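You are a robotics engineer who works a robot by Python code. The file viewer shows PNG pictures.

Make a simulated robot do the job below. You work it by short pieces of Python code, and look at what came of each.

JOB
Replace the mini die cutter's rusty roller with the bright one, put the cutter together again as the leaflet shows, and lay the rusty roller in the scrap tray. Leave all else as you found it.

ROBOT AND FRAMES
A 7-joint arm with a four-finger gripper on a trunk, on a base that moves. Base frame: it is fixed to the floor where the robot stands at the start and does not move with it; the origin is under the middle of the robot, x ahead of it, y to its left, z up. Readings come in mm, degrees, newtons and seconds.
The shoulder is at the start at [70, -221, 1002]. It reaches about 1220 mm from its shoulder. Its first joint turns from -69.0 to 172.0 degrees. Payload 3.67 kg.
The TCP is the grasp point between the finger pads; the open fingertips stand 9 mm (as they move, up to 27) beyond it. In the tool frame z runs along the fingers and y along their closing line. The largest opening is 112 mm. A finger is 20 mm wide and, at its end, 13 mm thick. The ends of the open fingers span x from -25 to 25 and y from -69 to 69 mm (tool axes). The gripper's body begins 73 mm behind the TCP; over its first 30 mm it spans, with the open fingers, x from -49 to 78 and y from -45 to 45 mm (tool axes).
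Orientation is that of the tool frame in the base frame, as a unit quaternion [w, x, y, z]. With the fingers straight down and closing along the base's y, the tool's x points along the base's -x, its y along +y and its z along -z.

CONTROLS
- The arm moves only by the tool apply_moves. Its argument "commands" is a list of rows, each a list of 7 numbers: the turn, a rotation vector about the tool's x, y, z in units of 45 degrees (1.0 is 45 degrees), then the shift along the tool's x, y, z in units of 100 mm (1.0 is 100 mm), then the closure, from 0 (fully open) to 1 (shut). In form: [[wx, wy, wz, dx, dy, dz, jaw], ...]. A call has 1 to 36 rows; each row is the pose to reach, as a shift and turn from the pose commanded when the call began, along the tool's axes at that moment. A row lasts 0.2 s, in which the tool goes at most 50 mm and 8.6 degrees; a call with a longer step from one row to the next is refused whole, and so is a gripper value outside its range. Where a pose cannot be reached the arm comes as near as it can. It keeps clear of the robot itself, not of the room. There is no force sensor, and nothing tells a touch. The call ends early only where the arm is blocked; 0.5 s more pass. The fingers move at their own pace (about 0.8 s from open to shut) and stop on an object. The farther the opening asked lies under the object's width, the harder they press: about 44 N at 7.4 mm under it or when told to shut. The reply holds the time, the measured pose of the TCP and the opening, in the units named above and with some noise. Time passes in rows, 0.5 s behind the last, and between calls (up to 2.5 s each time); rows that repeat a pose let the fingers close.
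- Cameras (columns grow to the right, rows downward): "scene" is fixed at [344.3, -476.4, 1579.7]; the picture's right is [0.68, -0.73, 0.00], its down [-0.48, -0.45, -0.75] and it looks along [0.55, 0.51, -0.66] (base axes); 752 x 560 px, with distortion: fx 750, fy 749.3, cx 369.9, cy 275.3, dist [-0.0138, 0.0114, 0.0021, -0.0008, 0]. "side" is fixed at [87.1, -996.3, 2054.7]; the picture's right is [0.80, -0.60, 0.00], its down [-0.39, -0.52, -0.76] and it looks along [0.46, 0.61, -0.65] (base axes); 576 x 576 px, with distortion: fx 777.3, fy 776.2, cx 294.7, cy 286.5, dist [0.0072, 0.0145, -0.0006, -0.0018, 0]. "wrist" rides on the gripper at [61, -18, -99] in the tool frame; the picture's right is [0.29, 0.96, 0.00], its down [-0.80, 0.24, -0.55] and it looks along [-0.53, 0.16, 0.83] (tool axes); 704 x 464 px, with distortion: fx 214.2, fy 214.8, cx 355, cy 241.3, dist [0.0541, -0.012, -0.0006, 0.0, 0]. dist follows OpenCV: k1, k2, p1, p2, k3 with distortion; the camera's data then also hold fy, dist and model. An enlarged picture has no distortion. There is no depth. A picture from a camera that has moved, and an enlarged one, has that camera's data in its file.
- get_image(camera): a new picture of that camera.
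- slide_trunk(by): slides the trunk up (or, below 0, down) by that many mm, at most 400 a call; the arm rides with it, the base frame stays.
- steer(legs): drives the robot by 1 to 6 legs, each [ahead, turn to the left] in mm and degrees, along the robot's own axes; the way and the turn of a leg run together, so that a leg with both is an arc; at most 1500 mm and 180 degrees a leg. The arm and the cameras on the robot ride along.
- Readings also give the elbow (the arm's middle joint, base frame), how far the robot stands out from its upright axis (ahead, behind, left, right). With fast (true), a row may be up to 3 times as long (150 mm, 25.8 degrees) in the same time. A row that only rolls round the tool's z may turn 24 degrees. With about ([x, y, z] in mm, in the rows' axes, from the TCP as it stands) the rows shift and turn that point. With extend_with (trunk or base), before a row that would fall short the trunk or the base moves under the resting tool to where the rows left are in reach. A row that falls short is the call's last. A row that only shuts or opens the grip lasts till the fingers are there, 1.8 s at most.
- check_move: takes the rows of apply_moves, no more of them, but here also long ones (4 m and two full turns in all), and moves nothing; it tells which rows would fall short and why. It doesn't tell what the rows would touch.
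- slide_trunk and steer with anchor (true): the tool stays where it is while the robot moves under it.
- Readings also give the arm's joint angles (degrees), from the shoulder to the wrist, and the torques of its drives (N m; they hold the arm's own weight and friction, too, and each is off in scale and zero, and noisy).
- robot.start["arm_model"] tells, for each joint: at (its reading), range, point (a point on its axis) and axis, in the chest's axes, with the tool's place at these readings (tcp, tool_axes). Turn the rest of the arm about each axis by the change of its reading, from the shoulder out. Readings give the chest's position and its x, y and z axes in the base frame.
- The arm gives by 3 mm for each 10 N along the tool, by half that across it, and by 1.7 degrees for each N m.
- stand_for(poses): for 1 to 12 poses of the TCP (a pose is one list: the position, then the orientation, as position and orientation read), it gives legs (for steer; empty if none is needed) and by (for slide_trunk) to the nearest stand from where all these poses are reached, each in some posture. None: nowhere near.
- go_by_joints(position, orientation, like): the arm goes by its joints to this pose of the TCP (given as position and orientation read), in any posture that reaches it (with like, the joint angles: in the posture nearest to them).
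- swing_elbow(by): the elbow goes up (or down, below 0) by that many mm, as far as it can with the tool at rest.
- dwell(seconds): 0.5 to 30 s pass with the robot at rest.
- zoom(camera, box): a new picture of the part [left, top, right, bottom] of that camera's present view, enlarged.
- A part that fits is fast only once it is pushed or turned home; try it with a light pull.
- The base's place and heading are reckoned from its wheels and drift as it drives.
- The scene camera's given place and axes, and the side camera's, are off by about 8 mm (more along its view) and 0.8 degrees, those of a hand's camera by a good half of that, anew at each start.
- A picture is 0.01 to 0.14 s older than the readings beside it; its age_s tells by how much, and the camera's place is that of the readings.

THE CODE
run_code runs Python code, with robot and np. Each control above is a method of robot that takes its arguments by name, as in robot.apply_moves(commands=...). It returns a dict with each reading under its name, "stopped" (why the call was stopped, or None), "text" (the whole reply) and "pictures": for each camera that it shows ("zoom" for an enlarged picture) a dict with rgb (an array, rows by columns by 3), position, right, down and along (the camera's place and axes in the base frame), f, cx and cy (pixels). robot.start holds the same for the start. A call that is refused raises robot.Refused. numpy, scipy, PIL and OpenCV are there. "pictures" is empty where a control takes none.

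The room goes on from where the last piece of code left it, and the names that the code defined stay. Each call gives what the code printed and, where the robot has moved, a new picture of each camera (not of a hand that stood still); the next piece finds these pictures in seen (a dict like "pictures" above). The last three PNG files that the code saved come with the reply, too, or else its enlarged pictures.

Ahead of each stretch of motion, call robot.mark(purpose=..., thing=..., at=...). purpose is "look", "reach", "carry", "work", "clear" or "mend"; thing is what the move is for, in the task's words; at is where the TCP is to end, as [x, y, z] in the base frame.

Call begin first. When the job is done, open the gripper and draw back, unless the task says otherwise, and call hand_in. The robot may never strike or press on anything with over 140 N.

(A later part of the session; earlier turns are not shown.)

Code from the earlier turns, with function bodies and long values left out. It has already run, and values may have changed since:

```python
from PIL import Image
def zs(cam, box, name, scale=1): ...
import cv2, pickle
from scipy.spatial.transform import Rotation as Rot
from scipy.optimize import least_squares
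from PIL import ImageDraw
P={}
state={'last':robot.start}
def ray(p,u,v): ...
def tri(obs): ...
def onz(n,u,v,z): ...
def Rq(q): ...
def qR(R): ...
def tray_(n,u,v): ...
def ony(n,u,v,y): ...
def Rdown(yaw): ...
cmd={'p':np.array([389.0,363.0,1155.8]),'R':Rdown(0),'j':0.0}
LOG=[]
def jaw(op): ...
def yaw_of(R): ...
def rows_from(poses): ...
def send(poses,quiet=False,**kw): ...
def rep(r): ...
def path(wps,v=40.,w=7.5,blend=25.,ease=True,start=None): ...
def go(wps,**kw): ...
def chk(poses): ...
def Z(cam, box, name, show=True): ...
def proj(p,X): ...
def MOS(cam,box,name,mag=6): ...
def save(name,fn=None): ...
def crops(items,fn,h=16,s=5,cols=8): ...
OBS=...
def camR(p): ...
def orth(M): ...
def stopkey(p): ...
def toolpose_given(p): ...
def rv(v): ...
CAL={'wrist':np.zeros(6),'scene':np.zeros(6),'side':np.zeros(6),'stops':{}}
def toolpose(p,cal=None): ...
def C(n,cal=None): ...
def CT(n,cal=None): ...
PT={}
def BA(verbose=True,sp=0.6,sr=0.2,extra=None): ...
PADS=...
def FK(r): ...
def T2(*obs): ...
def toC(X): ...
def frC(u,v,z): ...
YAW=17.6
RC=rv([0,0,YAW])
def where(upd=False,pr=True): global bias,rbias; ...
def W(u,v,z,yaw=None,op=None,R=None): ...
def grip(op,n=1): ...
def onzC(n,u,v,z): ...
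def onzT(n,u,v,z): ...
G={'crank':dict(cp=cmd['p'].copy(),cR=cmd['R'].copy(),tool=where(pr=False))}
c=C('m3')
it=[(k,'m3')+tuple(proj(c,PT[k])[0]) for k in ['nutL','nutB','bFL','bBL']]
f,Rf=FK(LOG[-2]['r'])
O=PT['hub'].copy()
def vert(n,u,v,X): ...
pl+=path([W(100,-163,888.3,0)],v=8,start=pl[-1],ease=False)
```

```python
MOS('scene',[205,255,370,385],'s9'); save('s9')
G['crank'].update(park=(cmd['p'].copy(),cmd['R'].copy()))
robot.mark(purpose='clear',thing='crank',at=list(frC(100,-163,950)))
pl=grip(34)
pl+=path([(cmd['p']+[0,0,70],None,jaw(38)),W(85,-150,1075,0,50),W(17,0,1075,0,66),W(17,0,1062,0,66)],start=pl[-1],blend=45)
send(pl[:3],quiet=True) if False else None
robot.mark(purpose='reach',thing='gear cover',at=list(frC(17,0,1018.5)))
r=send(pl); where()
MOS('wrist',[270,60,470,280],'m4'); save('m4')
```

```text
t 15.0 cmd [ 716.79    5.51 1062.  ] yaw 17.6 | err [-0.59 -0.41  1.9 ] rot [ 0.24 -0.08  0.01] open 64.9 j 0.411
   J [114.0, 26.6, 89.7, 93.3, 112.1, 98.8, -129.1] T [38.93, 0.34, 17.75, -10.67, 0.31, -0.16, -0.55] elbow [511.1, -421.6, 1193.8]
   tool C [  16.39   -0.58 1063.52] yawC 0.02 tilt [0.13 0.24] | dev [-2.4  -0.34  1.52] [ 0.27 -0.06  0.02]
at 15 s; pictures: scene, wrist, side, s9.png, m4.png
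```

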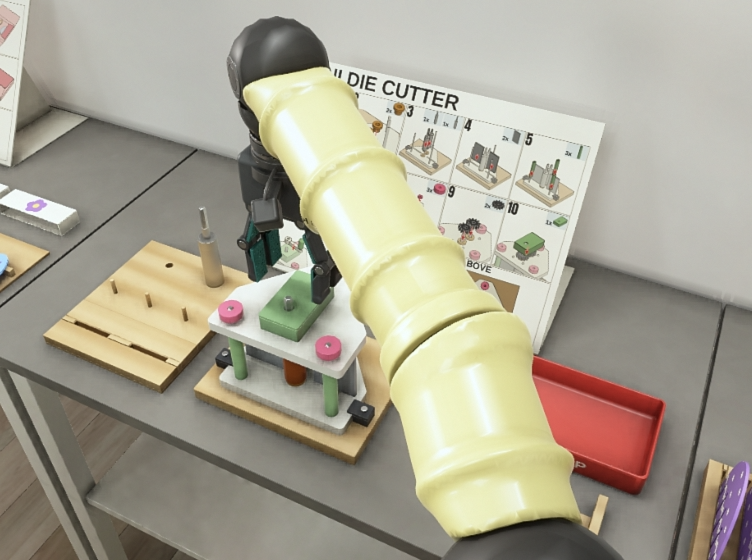

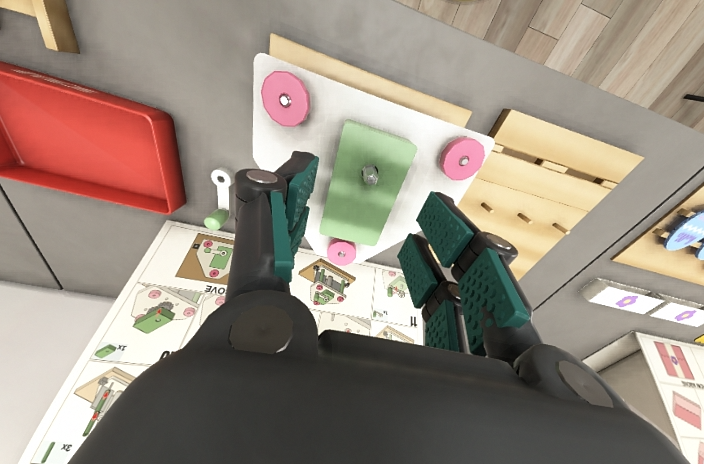

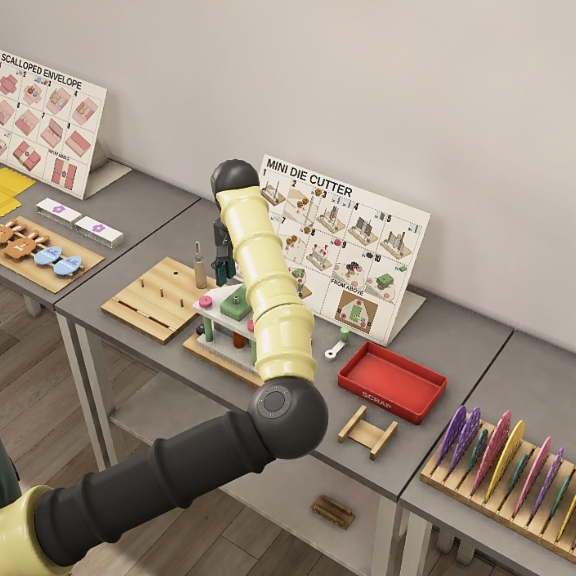

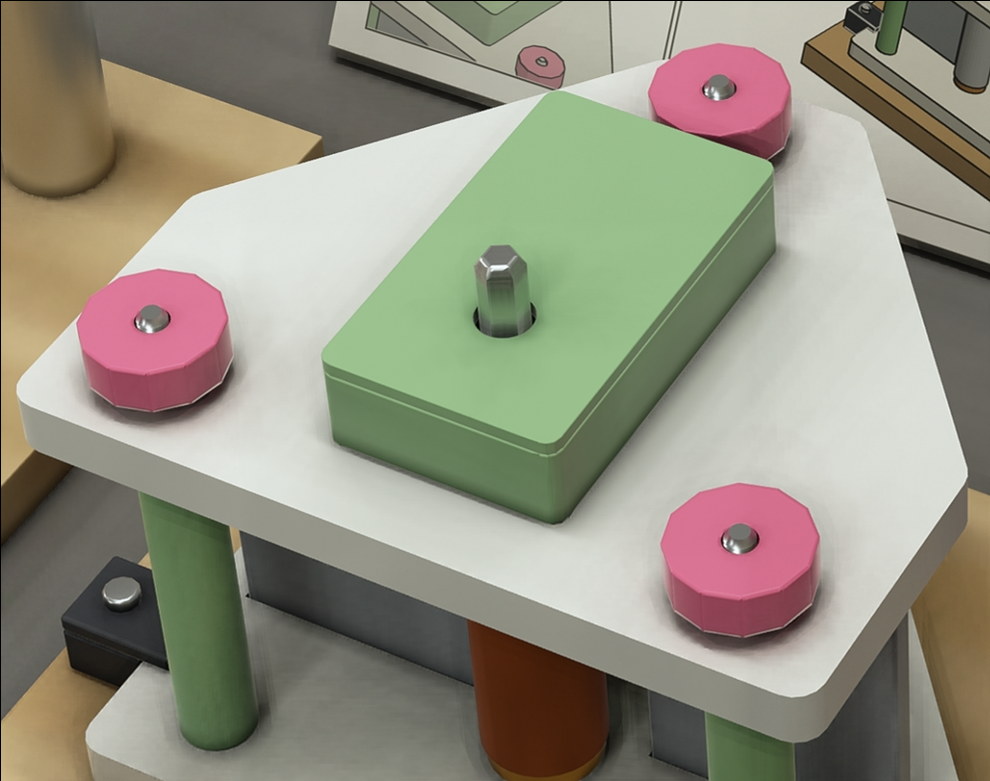

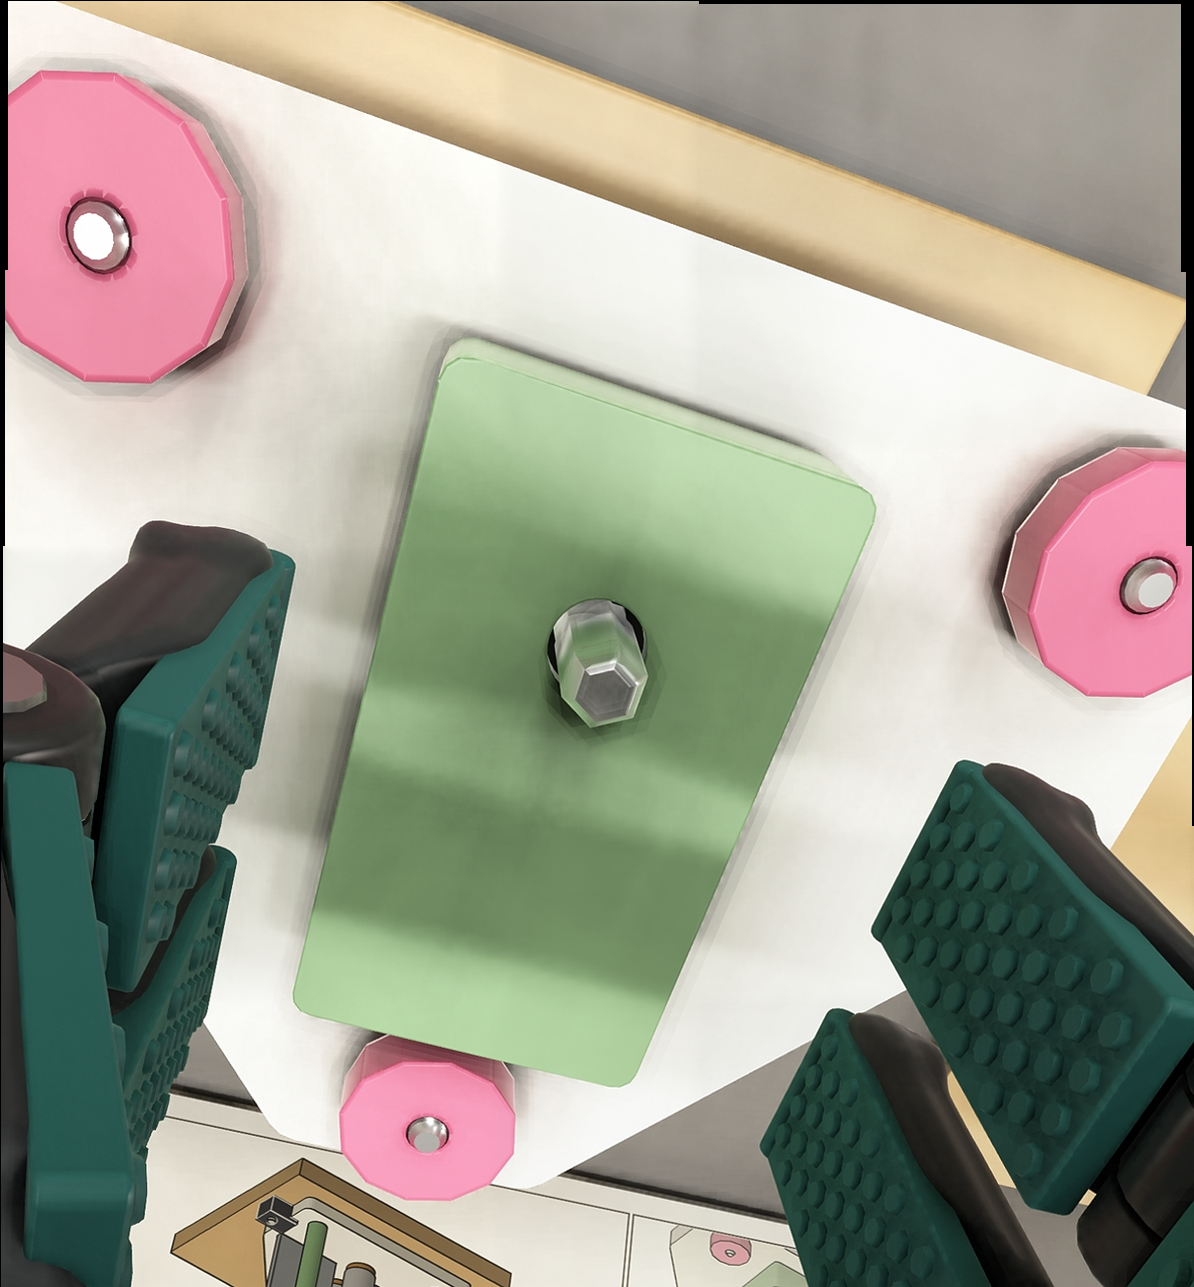

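```python
OBS['nutR']+=[('m4',93.5,236),('s9',740,532)];OBS['nutL']+=[('m4',1156,590),('s9',151,312)];OBS['nutB']+=[('m4',427,1140),('s9',719,81)]
OBS['tip']=[('m4',604,692),('s9',501,253),('m2',598,794),('m1',377,891)]
OBS['clL']+=[('s9',121,590)]; OBS['rBR']+=[('s9',321,137)]; OBS['lBL']+=[('s9',328,44,2)]
PADS+=[('m4',295,560,25,-1),('m4',236,853,-5,-1),('m4',959,761,25,1),('m4',870,935,5,1),('m4',828,1009,-5,1),('m4',760,1149,-25,1)]
Z('wrist',[0,0,176,116],'w11')
crops([(k,)+o[:3] for k,v in OBS.items() for o in v if o[0] in('m4','s9') or k=='tip'],'a.png',h=26,s=3,cols=8)
BA(sp=0.6,sr=0.15)
```

```text
cost 34.38736413254331 n 282
wrist [-5.05 -5.04  3.28 -0.51 -0.1   0.1 ] sd [0.4  0.36 0.69 0.13 0.11 0.09]
scene [-9.16  2.08 -1.86 -0.09  0.04  1.09] sd [2.04 2.05 2.13 0.13 0.15 0.11]
side [ 0.01  4.49 -1.09 -0.42  0.48 -0.45] sd [5.37 5.13 5.21 0.18 0.22 0.2 ]
[ 327.6  345.9 1255.7] [-0.01 -0.04 -0.24  0.06  0.09  0.05]
[ 516.8  198.6 1249.7] [-0.06  0.32  0.24  0.15  0.08  0.05]
[ 648.9   81.3 1224.1] [ 0.51 -0.41  0.33 -0.04 -0.   -0.  ]
[ 660.3   53.9 1177. ] [-0.42 -0.63  0.49 -0.02  0.04 -0.08]
[ 661.6  -30.9 1162.6] [-0.07  0.31 -0.23 -0.03 -0.13 -0.01]
[ 663.9   53.3 1167.3] [ 0.1   0.36 -0.6  -0.04 -0.05  0.04]
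nutL [ 656.95   52.8  1003.17] [0.42 0.36 0.87]
nutR [ 694.38  -65.26 1003.12] [0.46 0.47 0.91]
nutB [ 774.6    25.25 1002.85] [0.55 0.42 0.91]
hub [ 698.7     0.38 1023.95] [0.44 0.39 0.89]
clL [661.54  89.89 896.51] [0.58 0.51 1.06]
bFL [608.97  86.96 876.51] [0.62 0.52 1.21]
bBL [772.44 138.85 875.75] [1.08 0.77 2.29]
bFR [ 674.3  -120.9   877.05] [0.73 0.69 1.21]
rFL [526.32 302.68 875.29] [0.83 0.67 1.26]
rFR [583.72 121.95 875.51] [0.75 0.84 1.35]
rBL [736.09 368.67 875.64] [1.17 0.86 1.43]
rBR [793.16 188.44 875.46] [0.95 0.91 1.46]
peg1 [635.99 305.93 899.  ] [0.88 0.65 1.21]
peg2 [654.11 248.94 899.11] [0.81 0.6  1.12]
peg3 [672.28 191.84 898.73] [0.71 0.75 1.31]
hole [720.9  301.38 875.65] [1.01 0.72 1.29]
rtip [ 745.11  225.29 1004.62] [0.77 0.84 1.2 ]
lBL [821.69 221.86 866.88] [1.11 1.08 1.65]
tip [ 698.49    0.91 1023.48] [0.44 0.37 0.87]
pads [(47.6, 25.5), (64.9, 23.1), (79.0, 20.9), (89.8, 17.8), (112.0, 8.8)] [-0.07 -0.14  0.11]
big [('tip', 's9', array([-1.48,  1.63])), ('pad', 'w5', array([-1.44, -1.54]))]
at 15 s; pictures: w11.png, a.png
```

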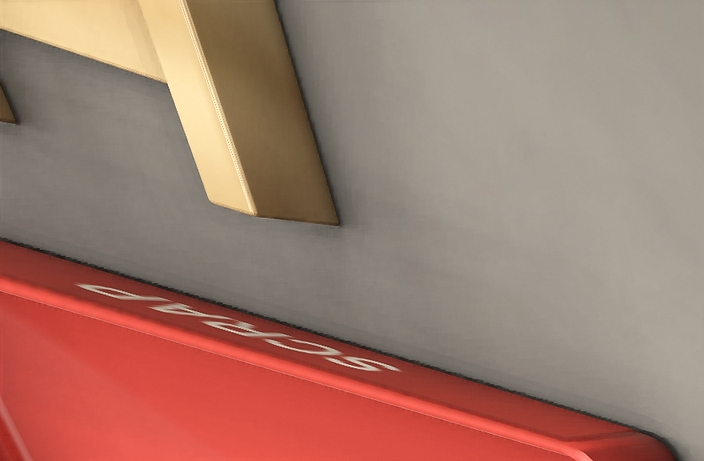

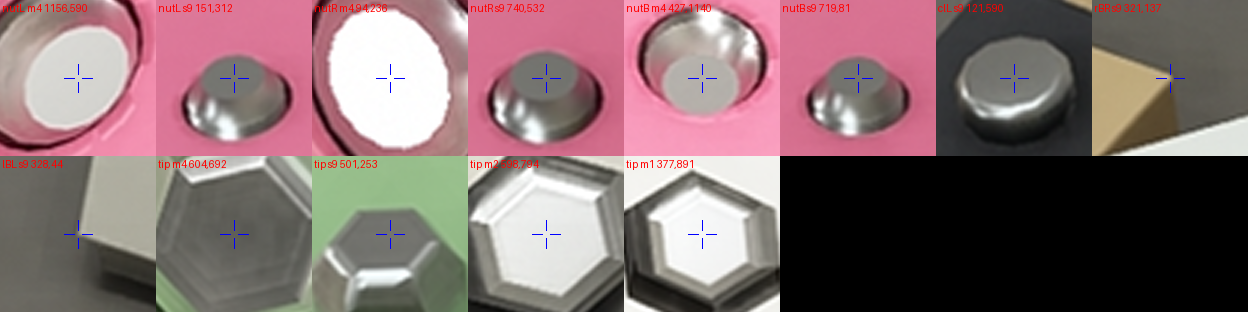

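```python
O=np.array([698.45,1.0,0]); YAW=17.6; RC=rv([0,0,YAW])
print('rest back-left top',toC(T2(('w11',256,216),('d3',175,309))), onzC('w11',340,225,860), vert('w11',256,216,onz(C('w11'),340,225,860)))
t,R=toolpose(P['m4']); bias=t-cmd['p']; print(bias)
pl=path([W(17,0,1018.5,0,60)],v=20)
pl+=[(pl[-1][0],pl[-1][1],jaw(42))]
r=send(pl); where()
MOS('wrist',[290,90,470,300],'m5'); save('m5')
```

```text
rest back-left top [  14.2  -298.08  879.55] [  12.69 -295.77  860.  ] 880.9850380309485
[-2.47 -0.03  1.29]
t 16.7 cmd [ 717.13    6.17 1017.21] yaw 17.6 | err [-1.03 -0.87 -1.41] rot [ 0.13 -0.1   0.01] open 50.1 j 0.625
   J [111.0, 27.3, 88.7, 95.9, 109.5, 96.2, -128.1] T [39.39, 0.93, 17.76, -10.21, 0.19, -0.09, -0.56] elbow [517.7, -426.9, 1173.7]
   tool C [  17.96   -0.33 1015.89] yawC 0.06 tilt [0.05 0.14] | dev [-1.46 -0.06 -1.32] [ 0.14 -0.    0.06]
at 17 s; pictures: scene, wrist, side, m5.png
```

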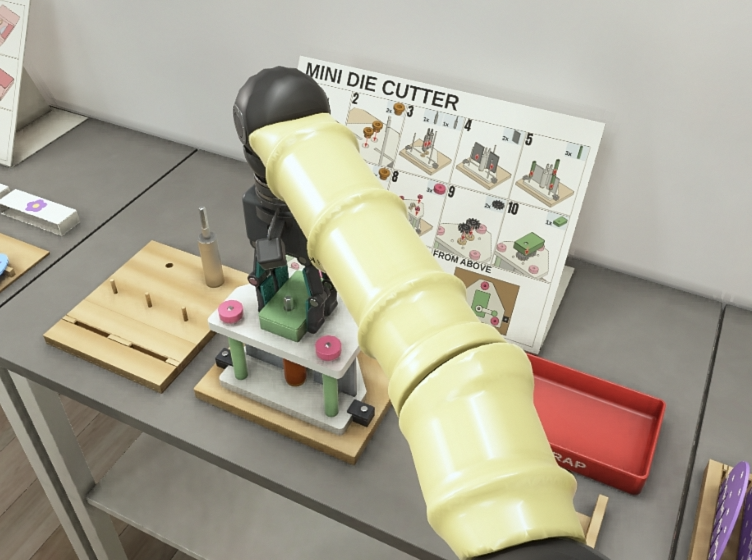

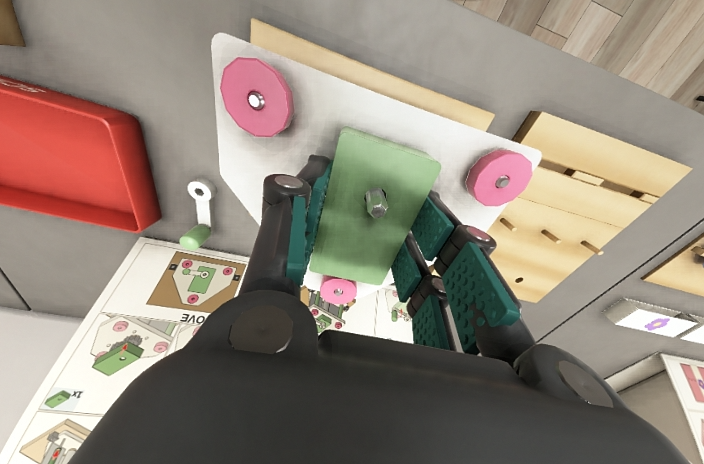

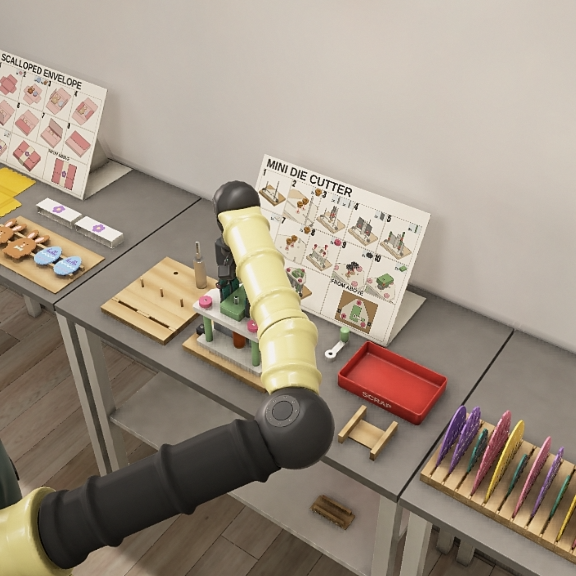

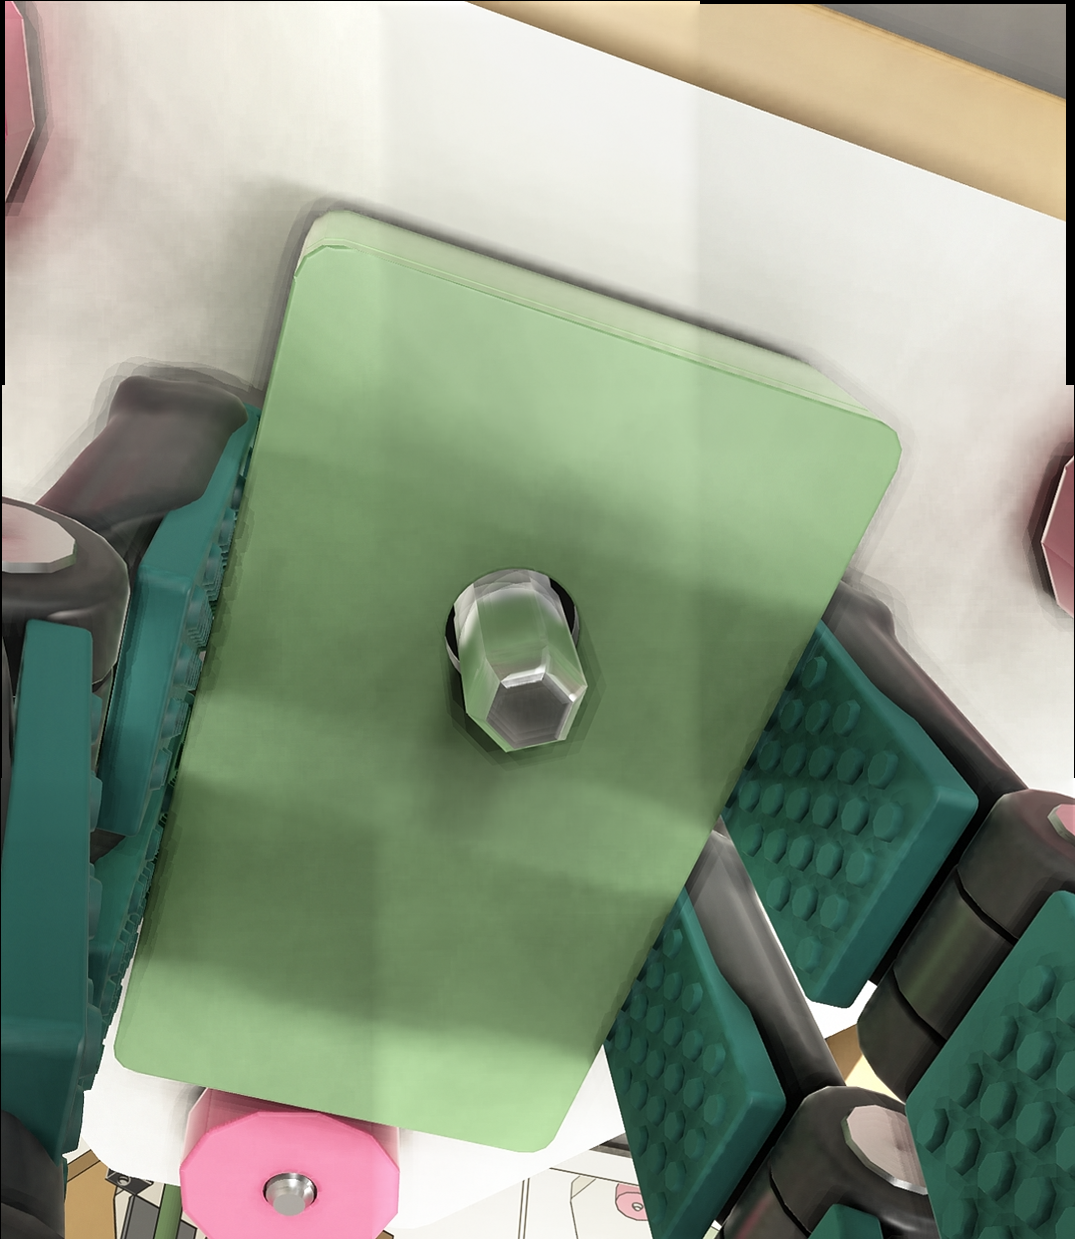

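```python
G['cover']=dict(cp=cmd['p'].copy(),cR=cmd['R'].copy(),tool=where(pr=False))
robot.mark(purpose='work',thing='gear cover',at=list(cmd['p']+[0,0,45]))
r=go([(cmd['p']+[0,0,48],None,None)],v=12); where()
Z('wrist',[290,120,470,300],'w12');Z('scene',[225,245,350,338],'s10')
```

```text
t 18.0 cmd [ 717.13    6.17 1065.21] yaw 17.6 | err [ 0.27 -0.07 -0.31] rot [ 0.1   0.13 -0.11] open 50.1 j 0.625
   J [113.7, 26.4, 90.0, 92.9, 112.0, 99.2, -129.3] T [39.32, -0.05, 17.5, -10.43, 0.3, -0.16, -0.52] elbow [513.4, -419.8, 1196.4]
   tool C [  19.36   -0.28 1064.  ] yawC 0.01 tilt [-0.03  0.12] | dev [-0.14  0.42 -1.21] [0.1  0.06 0.01]
at 18 s; pictures: scene, wrist, side, w12.png, s10.png
```

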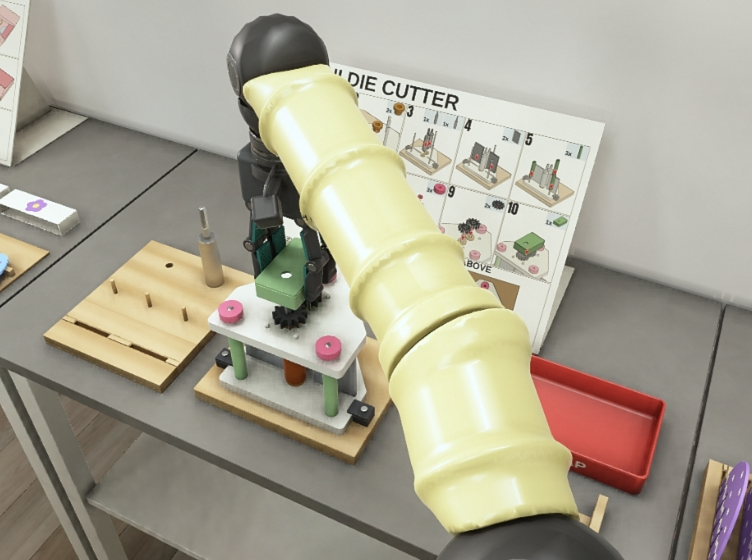

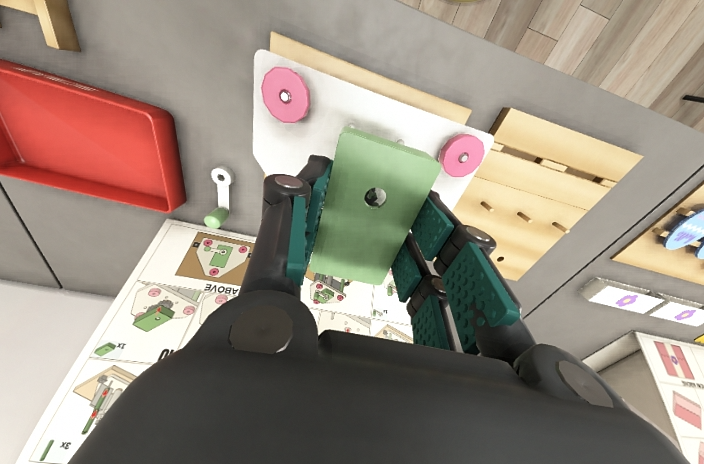

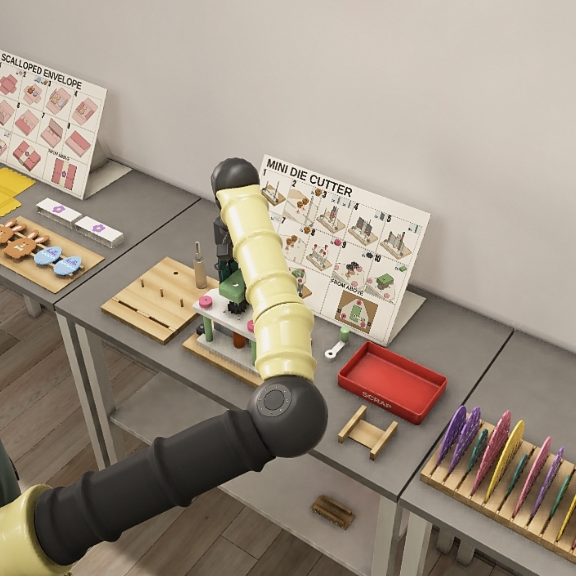

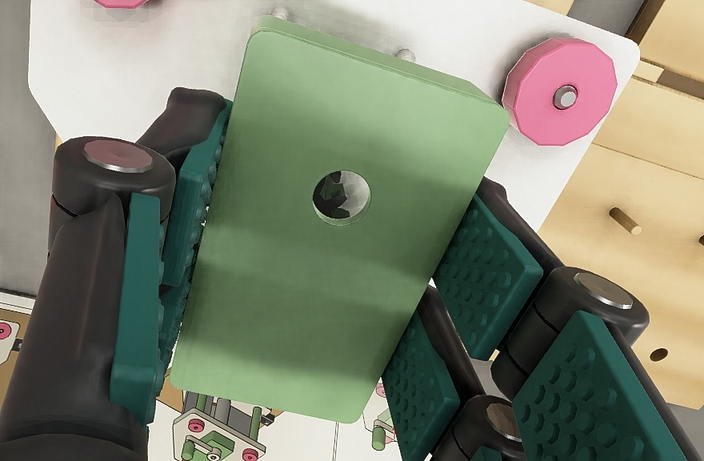

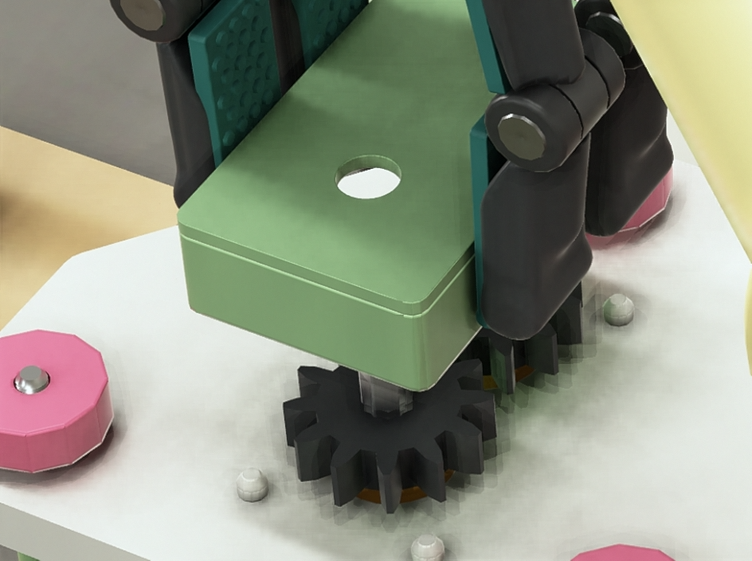

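```python
bias=np.array([-1.0,0.0,0.]); 
pl=path([W(0,-190,1062,0),W(-5,-228,980,0),W(-5,-228,900,0)],v=42,blend=50)
pl+=path([W(-5,-228,888.0,0)],v=8,start=pl[-1],ease=False)
print(len(pl),chk(pl))
robot.mark(purpose='carry',thing='gear cover',at=list(frC(-5,-228,888.4)))
r=send(pl); where()
G['cover'].update(park=(cmd['p'].copy(),cmd['R'].copy()))
MOS('scene',[205,255,370,385],'s11'); save('s11')
```

```text
12 every row is in reach
t 20.7 cmd [ 763.62 -217.84  888.  ] yaw 17.6 | err [-1.42 -0.86  0.1 ] rot [ 0.11  0.02 -0.11] open 50.1 j 0.625
   J [103.7, 46.9, 83.5, 99.7, 99.8, 91.9, -145.1] T [35.47, -4.41, 17.67, -7.54, 0.25, -0.2, -0.58] elbow [442.9, -576.2, 1085.7]
   tool C [  -5.61 -227.96  889.14] yawC 0.05 tilt [0.01 0.1 ] | dev [-1.59 -0.15  1.14] [0.1  0.02 0.05]
at 21 s; pictures: scene, wrist, side, s11.png
```

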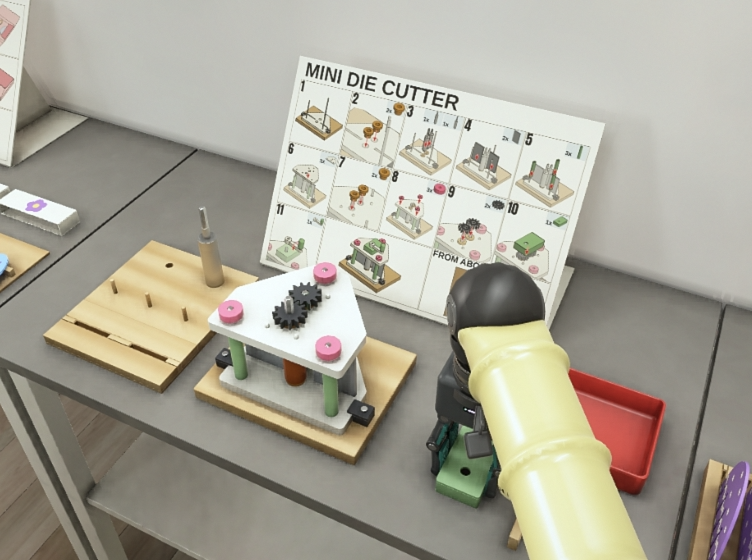

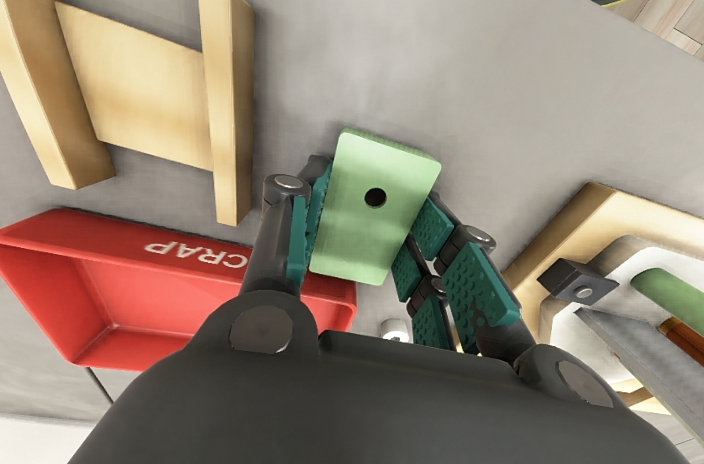

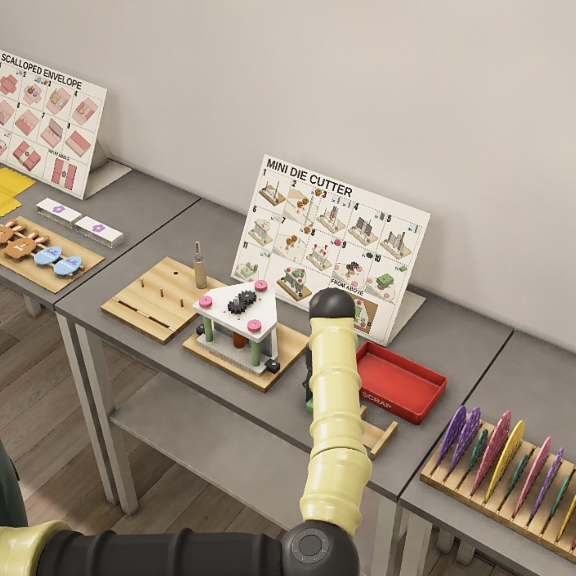

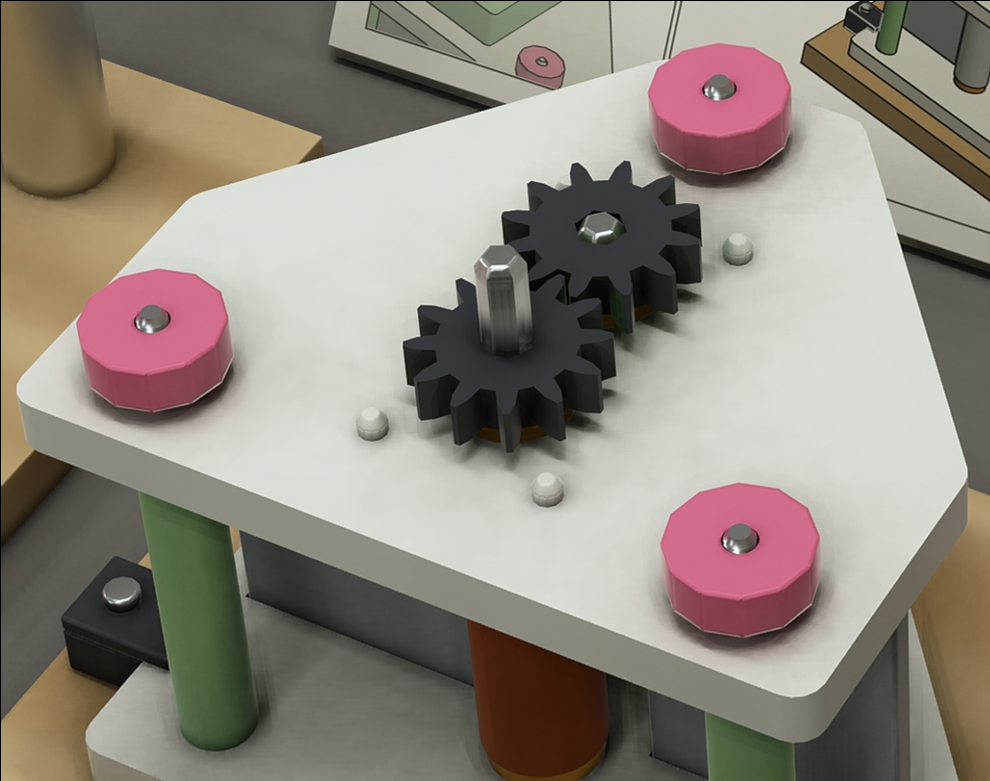

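```python
def rect(n,z,c,half,s=12,grid=5,frame='C',circles=(),lab=None,gain=1.0):
    """top view of plane z; right = -v, up = +u (frame C); for frame T: up = -x, right = -y, z is tool depth"""
    hu,hv=(half,half) if np.isscalar(half) else half
    H,Wd=int(2*hu*s),int(2*hv*s)
    jj,ii=np.meshgrid(np.arange(Wd),np.arange(H))
    if frame=='C':
        U=c[0]+hu-ii/s; V=c[1]+hv-jj/s
        X=np.stack([U,V,np.full_like(U,z)],-1).reshape(-1,3)@RC.T+[O[0],O[1],0]; cam=C(n)
        topx=lambda u,v:((c[1]+hv-v)*s,(c[0]+hu-u)*s)
    else:
        U=c[0]-hu+ii/s; V=c[1]+hv-jj/s
        X=np.stack([U,V,np.full_like(U,z)],-1).reshape(-1,3); cam=CT(n)
        topx=lambda u,v:((c[1]+hv-v)*s,(u-c[0]+hu)*s)
    uv=proj(cam,X).reshape(H,Wd,2).astype(np.float32)
    im=cv2.remap(P[n]['rgb'],uv[...,0],uv[...,1],cv2.INTER_CUBIC)
    if gain!=1.0: im=(255*(im/255.)**(1/gain)).astype(np.uint8)
    im=Image.fromarray(im); dr=ImageDraw.Draw(im,'RGBA')
    if grid:
        for u in np.arange(np.ceil((c[0]-hu)/grid)*grid,c[0]+hu,grid):
            y=topx(u,0)[1]; dr.line([0,y,Wd,y],fill=(0,120,255,60)); dr.text((2,y-10),'%g'%u,fill=(255,0,0,255))
        for v in np.arange(np.ceil((c[1]-hv)/grid)*grid,c[1]+hv,grid):
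            x=topx(0,v)[0]; dr.line([x,0,x,H],fill=(0,120,255,60)); dr.text((x+2,2),'%g'%v,fill=(255,0,0,255))
    for u,v,r_ in circles:
        x,y=topx(u,v); dr.ellipse([x-r_*s,y-r_*s,x+r_*s,y+r_*s],outline=(255,255,0,200))
    dr.text((Wd-150,H-12),lab or f'{n} z={z:.1f} {frame}',fill=(255,0,0,255))
    return im
def hcat(ims,fn):
    w=sum(i.width for i in ims); h=max(i.height for i in ims); o=Image.new('RGB',(w,h)); x=0
    for i in ims: o.paste(i,(x,0)); x+=i.width
    o.save(fn)
print('gear top', vert('s11',504,341,frC(0,0,0)))
print('rear tip',vert('s11',600,221,frC(34,0,0)),onzC('s11',600,221,1003))
hcat([rect('s11',1002,(17,0),(45,35),s=12,gain=1.6)],'a.png')
MOS('wrist',[0,0,270,260],'m6',mag=3); save('m6')
```

```text
gear top 1001.8570503114246
rear tip 1003.6420247927764 [  34.53    0.47 1003.  ]
at 21 s; pictures: a.png, m6.png
```

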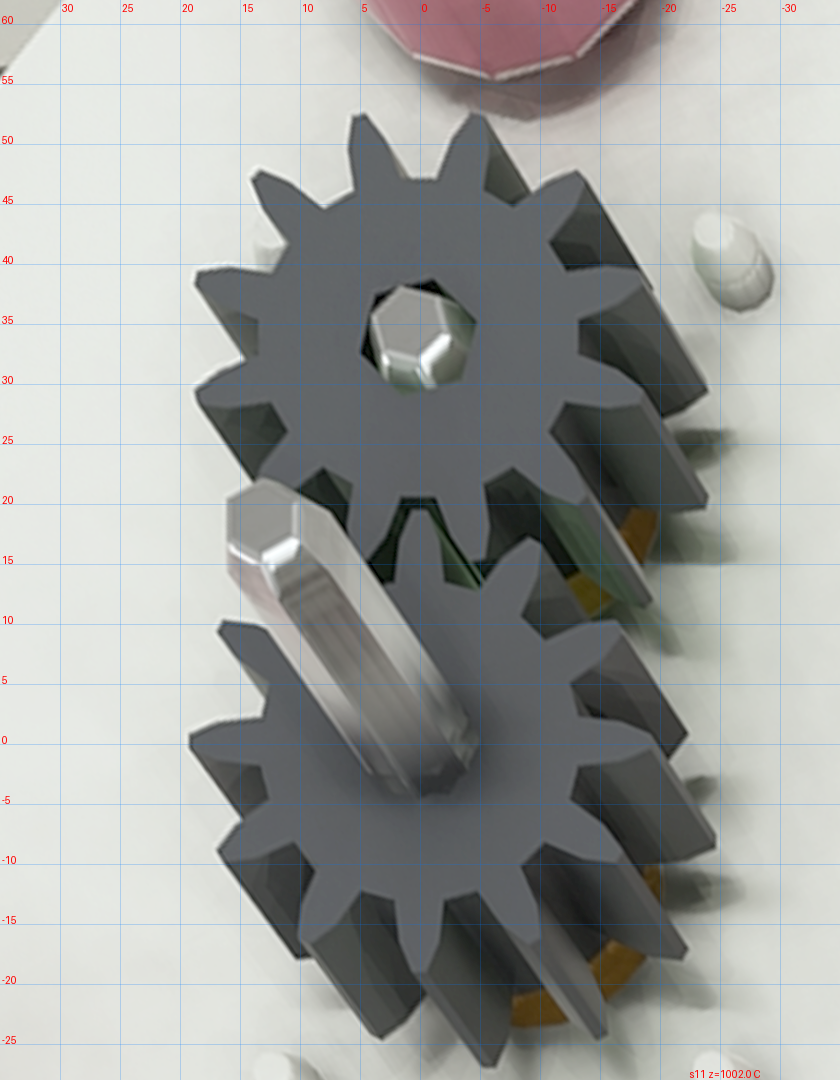

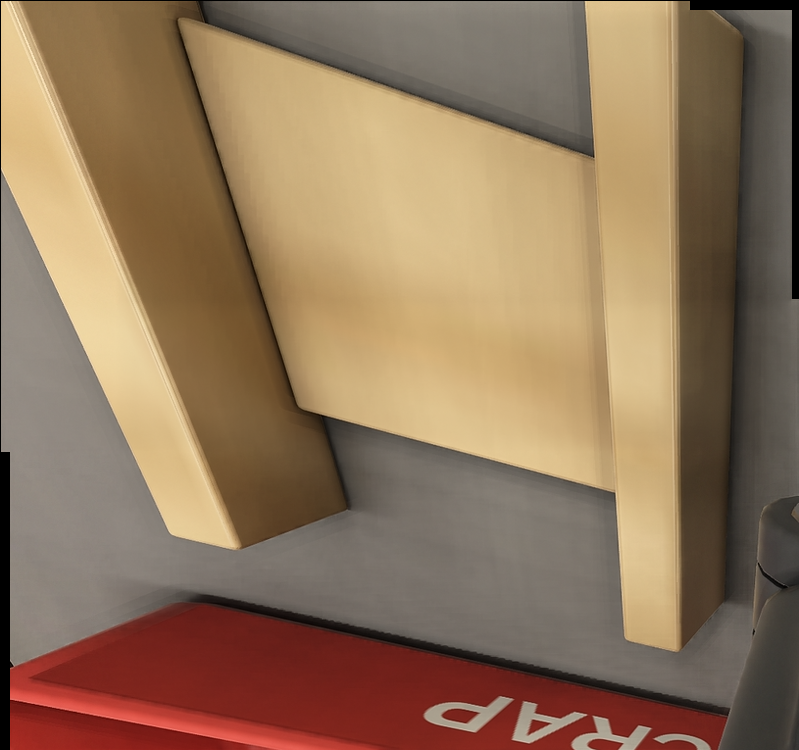

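```python
a=onz(C('m6'),726,600,860); print('rail L back bottom',toC(a),'top z',vert('m6',680,651,a))
a=onz(C('m6'),349,510,860); print('rail R back inner bottom',toC(a),'top z',vert('m6',238,549,a))
print('rail L front bottom',onzC('m6',743,36,860))
for z in (880,882): print([onzC('m6',*uv,z) for uv in [(680,651),(625,640),(238,549),(170,537)]])
print('floor',[onzC('m6',*uv,864) for uv in [(180,18),(298,408),(595,160),(615,490)]])
bias=np.array([-1.5,0.0,0.]); 
robot.mark(purpose='clear',thing='gear cover',at=list(cmd['p']+[0,0,60]))
pl=grip(60)+path([(cmd['p']+[0,0,45],None,jaw(60))],v=25,start=grip(60)[0],ease=False)
robot.mark(purpose='reach',thing='front gear',at=list(frC(0,0,1021)))
pl+=path([W(-5,-190,1075,0,56),W(0,0,1072,0,48),W(0,0,1058,0,48)],start=pl[-1],blend=50,v=42)
r=send(pl); where()
MOS('wrist',[270,70,500,280],'m7'); save('m7')
```

```text
rail L back bottom [  13.65 -295.22  860.  ] top z 881.7699897609288
rail R back inner bottom [  14.4  -366.04  860.  ] top z 881.1097109202633
rail L front bottom [ -75.42 -295.78  860.  ]
[array([  14.87, -296.08,  880.  ]), array([  15.27, -305.8 ,  880.  ]), array([  15.02, -367.39,  880.  ]), array([  15.79, -377.41,  880.  ])]
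[array([  13.42, -295.23,  882.  ]), array([  13.81, -304.76,  882.  ]), array([  13.57, -365.18,  882.  ]), array([  14.32, -375.01,  882.  ])]
floor [array([ -55.45, -365.38,  864.  ]), array([  -5.6 , -365.82,  864.  ]), array([ -55.63, -314.25,  864.  ]), array([  -6.13, -314.28,  864.  ])]
t 24.5 cmd [ 699.95    1.   1058.  ] yaw 17.6 | err [ 2.05 -0.5  -0.3 ] rot [ 0.    0.   -0.11] open 47.9 j 0.571
   J [115.4, 27.8, 88.0, 96.1, 113.4, 97.2, -128.1] T [38.44, -0.12, 17.12, -10.61, 0.2, -0.26, -0.46] elbow [500.7, -432.4, 1205.2]
   tool C [   1.75   -0.09 1058.83] yawC -0.05 tilt [0.09 0.09] | dev [0.19 0.44 0.83] [ 0.11 -0.06 -0.05]
at 25 s; pictures: scene, wrist, side, m7.png
```

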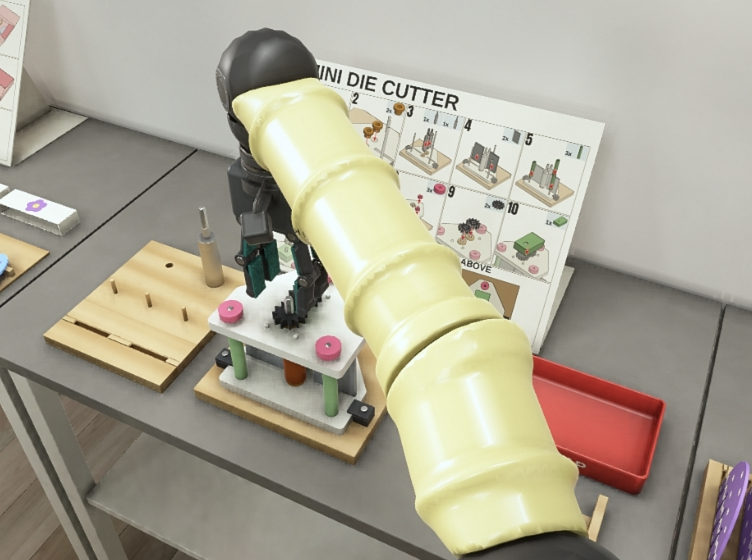

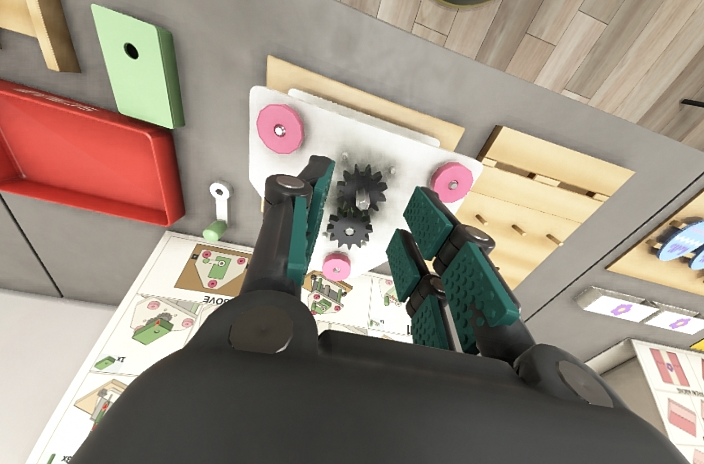

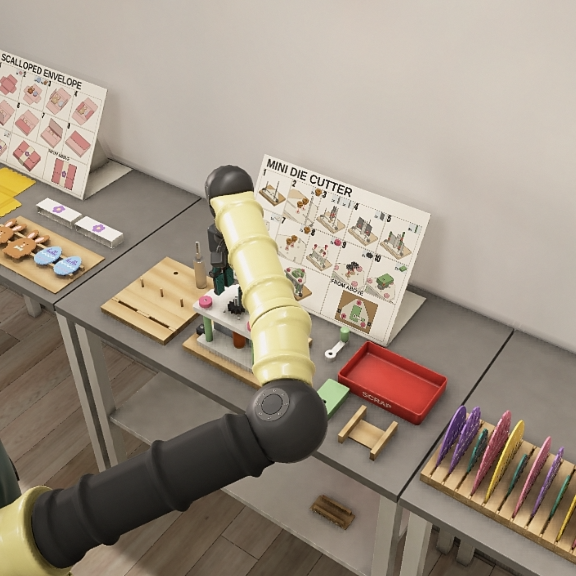

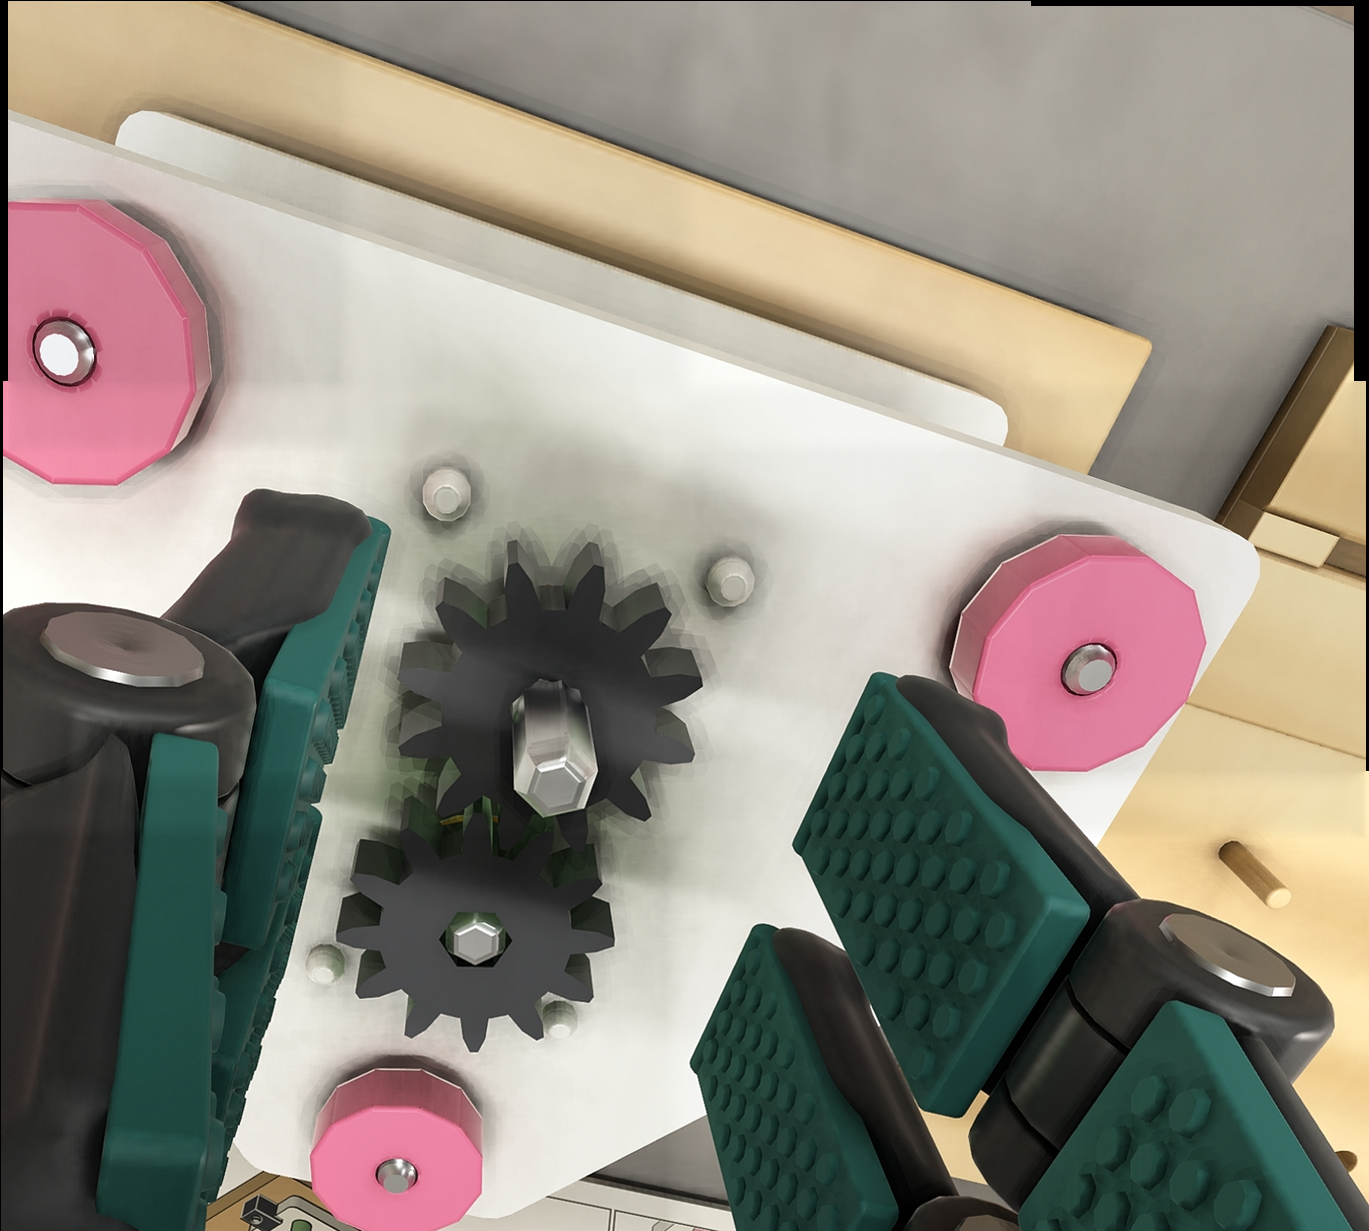

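```python
MP={'nutL':frC(-24,61.93,1003.05),'nutR':frC(-24,-61.93,1003.05),'nutB':frC(79.85,0,1003.0),'tip':frC(0,0,1023.5),'bFL':PT['bFL'].copy(),'bFR':PT['bFR'].copy(),'bBL':PT['bBL'].copy(),'clL':PT['clL'].copy()}
def fix(n,picks,sp=0.7,sr=0.17,pr=True):
    key=stopkey(P[n])
    def res(x):
        CAL['stops'][key]=x; c=C(n); out=[]
        for k in picks:
            X=MP[k[0]] if isinstance(k[0],str) else k[0]
            out+=list((proj(c,X)[0]-k[1:3])/(k[3] if len(k)>3 else 1.0))
        return np.array(out+list(x/[sp,sp,sp,sr,sr,sr]))
    s=least_squares(res,np.zeros(6),loss='soft_l1',f_scale=2.0); CAL['stops'][key]=s.x
    t,R=toolpose(P[n])
    if pr: print('fix',n,'corr',s.x,'res',s.fun[:-6].round(1),'\n   tool C',toC(t),'yawC %.2f'%((yaw_of(R)-YAW+180)%360-180),'tilt',np.degrees(RC.T@R[:,2])[:2],'dev',t-P[n]['cp'])
    return t,R
t,R=fix('m7',[('nutR',59,354),('nutL',1092,675),('nutB',396,1182),('tip',554,786),('bFL',1152,344,2)])
for nm,a,b in [('pegFR',(446,499),(547,479)),('pegFL',(731,586),(372,413)),('pegBR',(322,969),(737,238)),('rtip',(477,943),(600,221))]:
    X,e=tri([(C('m7'),)+a,(C('s11'),)+b]); print(nm,toC(X),e)
hcat([rect('m7',1002,(17,0),(45,35),s=12,gain=1.6)],'a.png')
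```

```text
fix m7 corr [-1.49 -0.07 -0.13 -0.07  0.02  0.02] res [ 0.2 -0.   0.2 -1.3 -0.6 -0.2  0.2  1.   0.   0.5] 
   tool C [   0.31    0.29 1058.7 ] yawC -0.04 tilt [0.05 0.03] dev [-1.3   0.37  0.7 ]
pegFR [-18.66 -18.59 991.31] [0.1, 0.1]
pegFL [-18.82  18.48 991.7 ] [0.1, 0.1]
pegBR [ 51.27 -19.09 992.61] [0.2, 0.2]
rtip [  33.88    0.24 1003.49] [0.2, 0.2]
at 25 s; pictures: a.png
```

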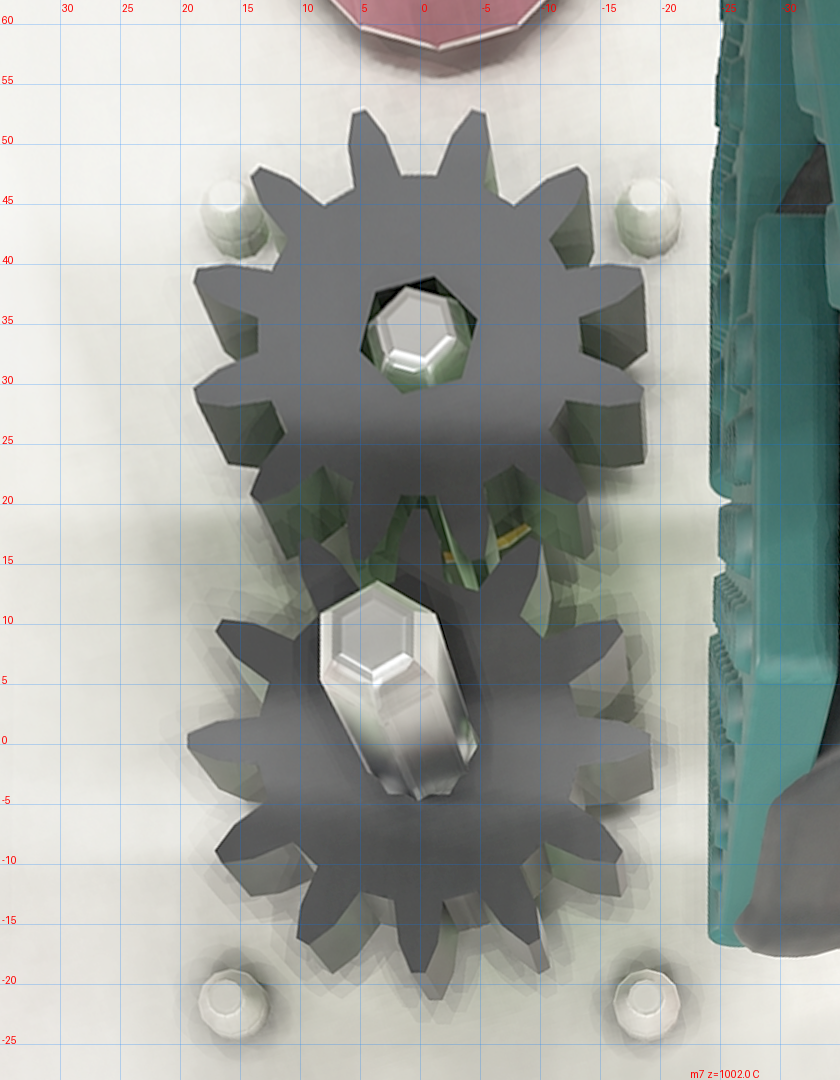

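```python
bias=np.array([-1.5,0.3,0.2]); 
pl=path([W(-0.5,0,1020.8,0,44)],v=20)
pl+=[(pl[-1][0],pl[-1][1],jaw(26))]
r=send(pl); where()
G['gearF']=dict(cp=cmd['p'].copy(),cR=cmd['R'].copy())
MOS('wrist',[300,130,450,290],'m8'); save('m8')
```

```text
t 26.5 cmd [ 699.47    0.55 1020.6 ] yaw 17.6 | err [ 0.33 -0.55 -0.8 ] rot [ 0.11  0.02 -0.11] open 34.1 j 0.768
   J [112.8, 28.5, 87.4, 98.4, 111.1, 95.2, -127.1] T [38.8, 0.17, 18.21, -10.55, 0.29, -0.18, -0.57] elbow [507.9, -439.3, 1185.1]
   tool C [   0.69    0.13 1020.61] yawC 0.01 tilt [-0.09  0.35] | dev [-0.41  0.78  0.01] [0.3  0.19 0.01]
at 27 s; pictures: scene, wrist, side, m8.png
```

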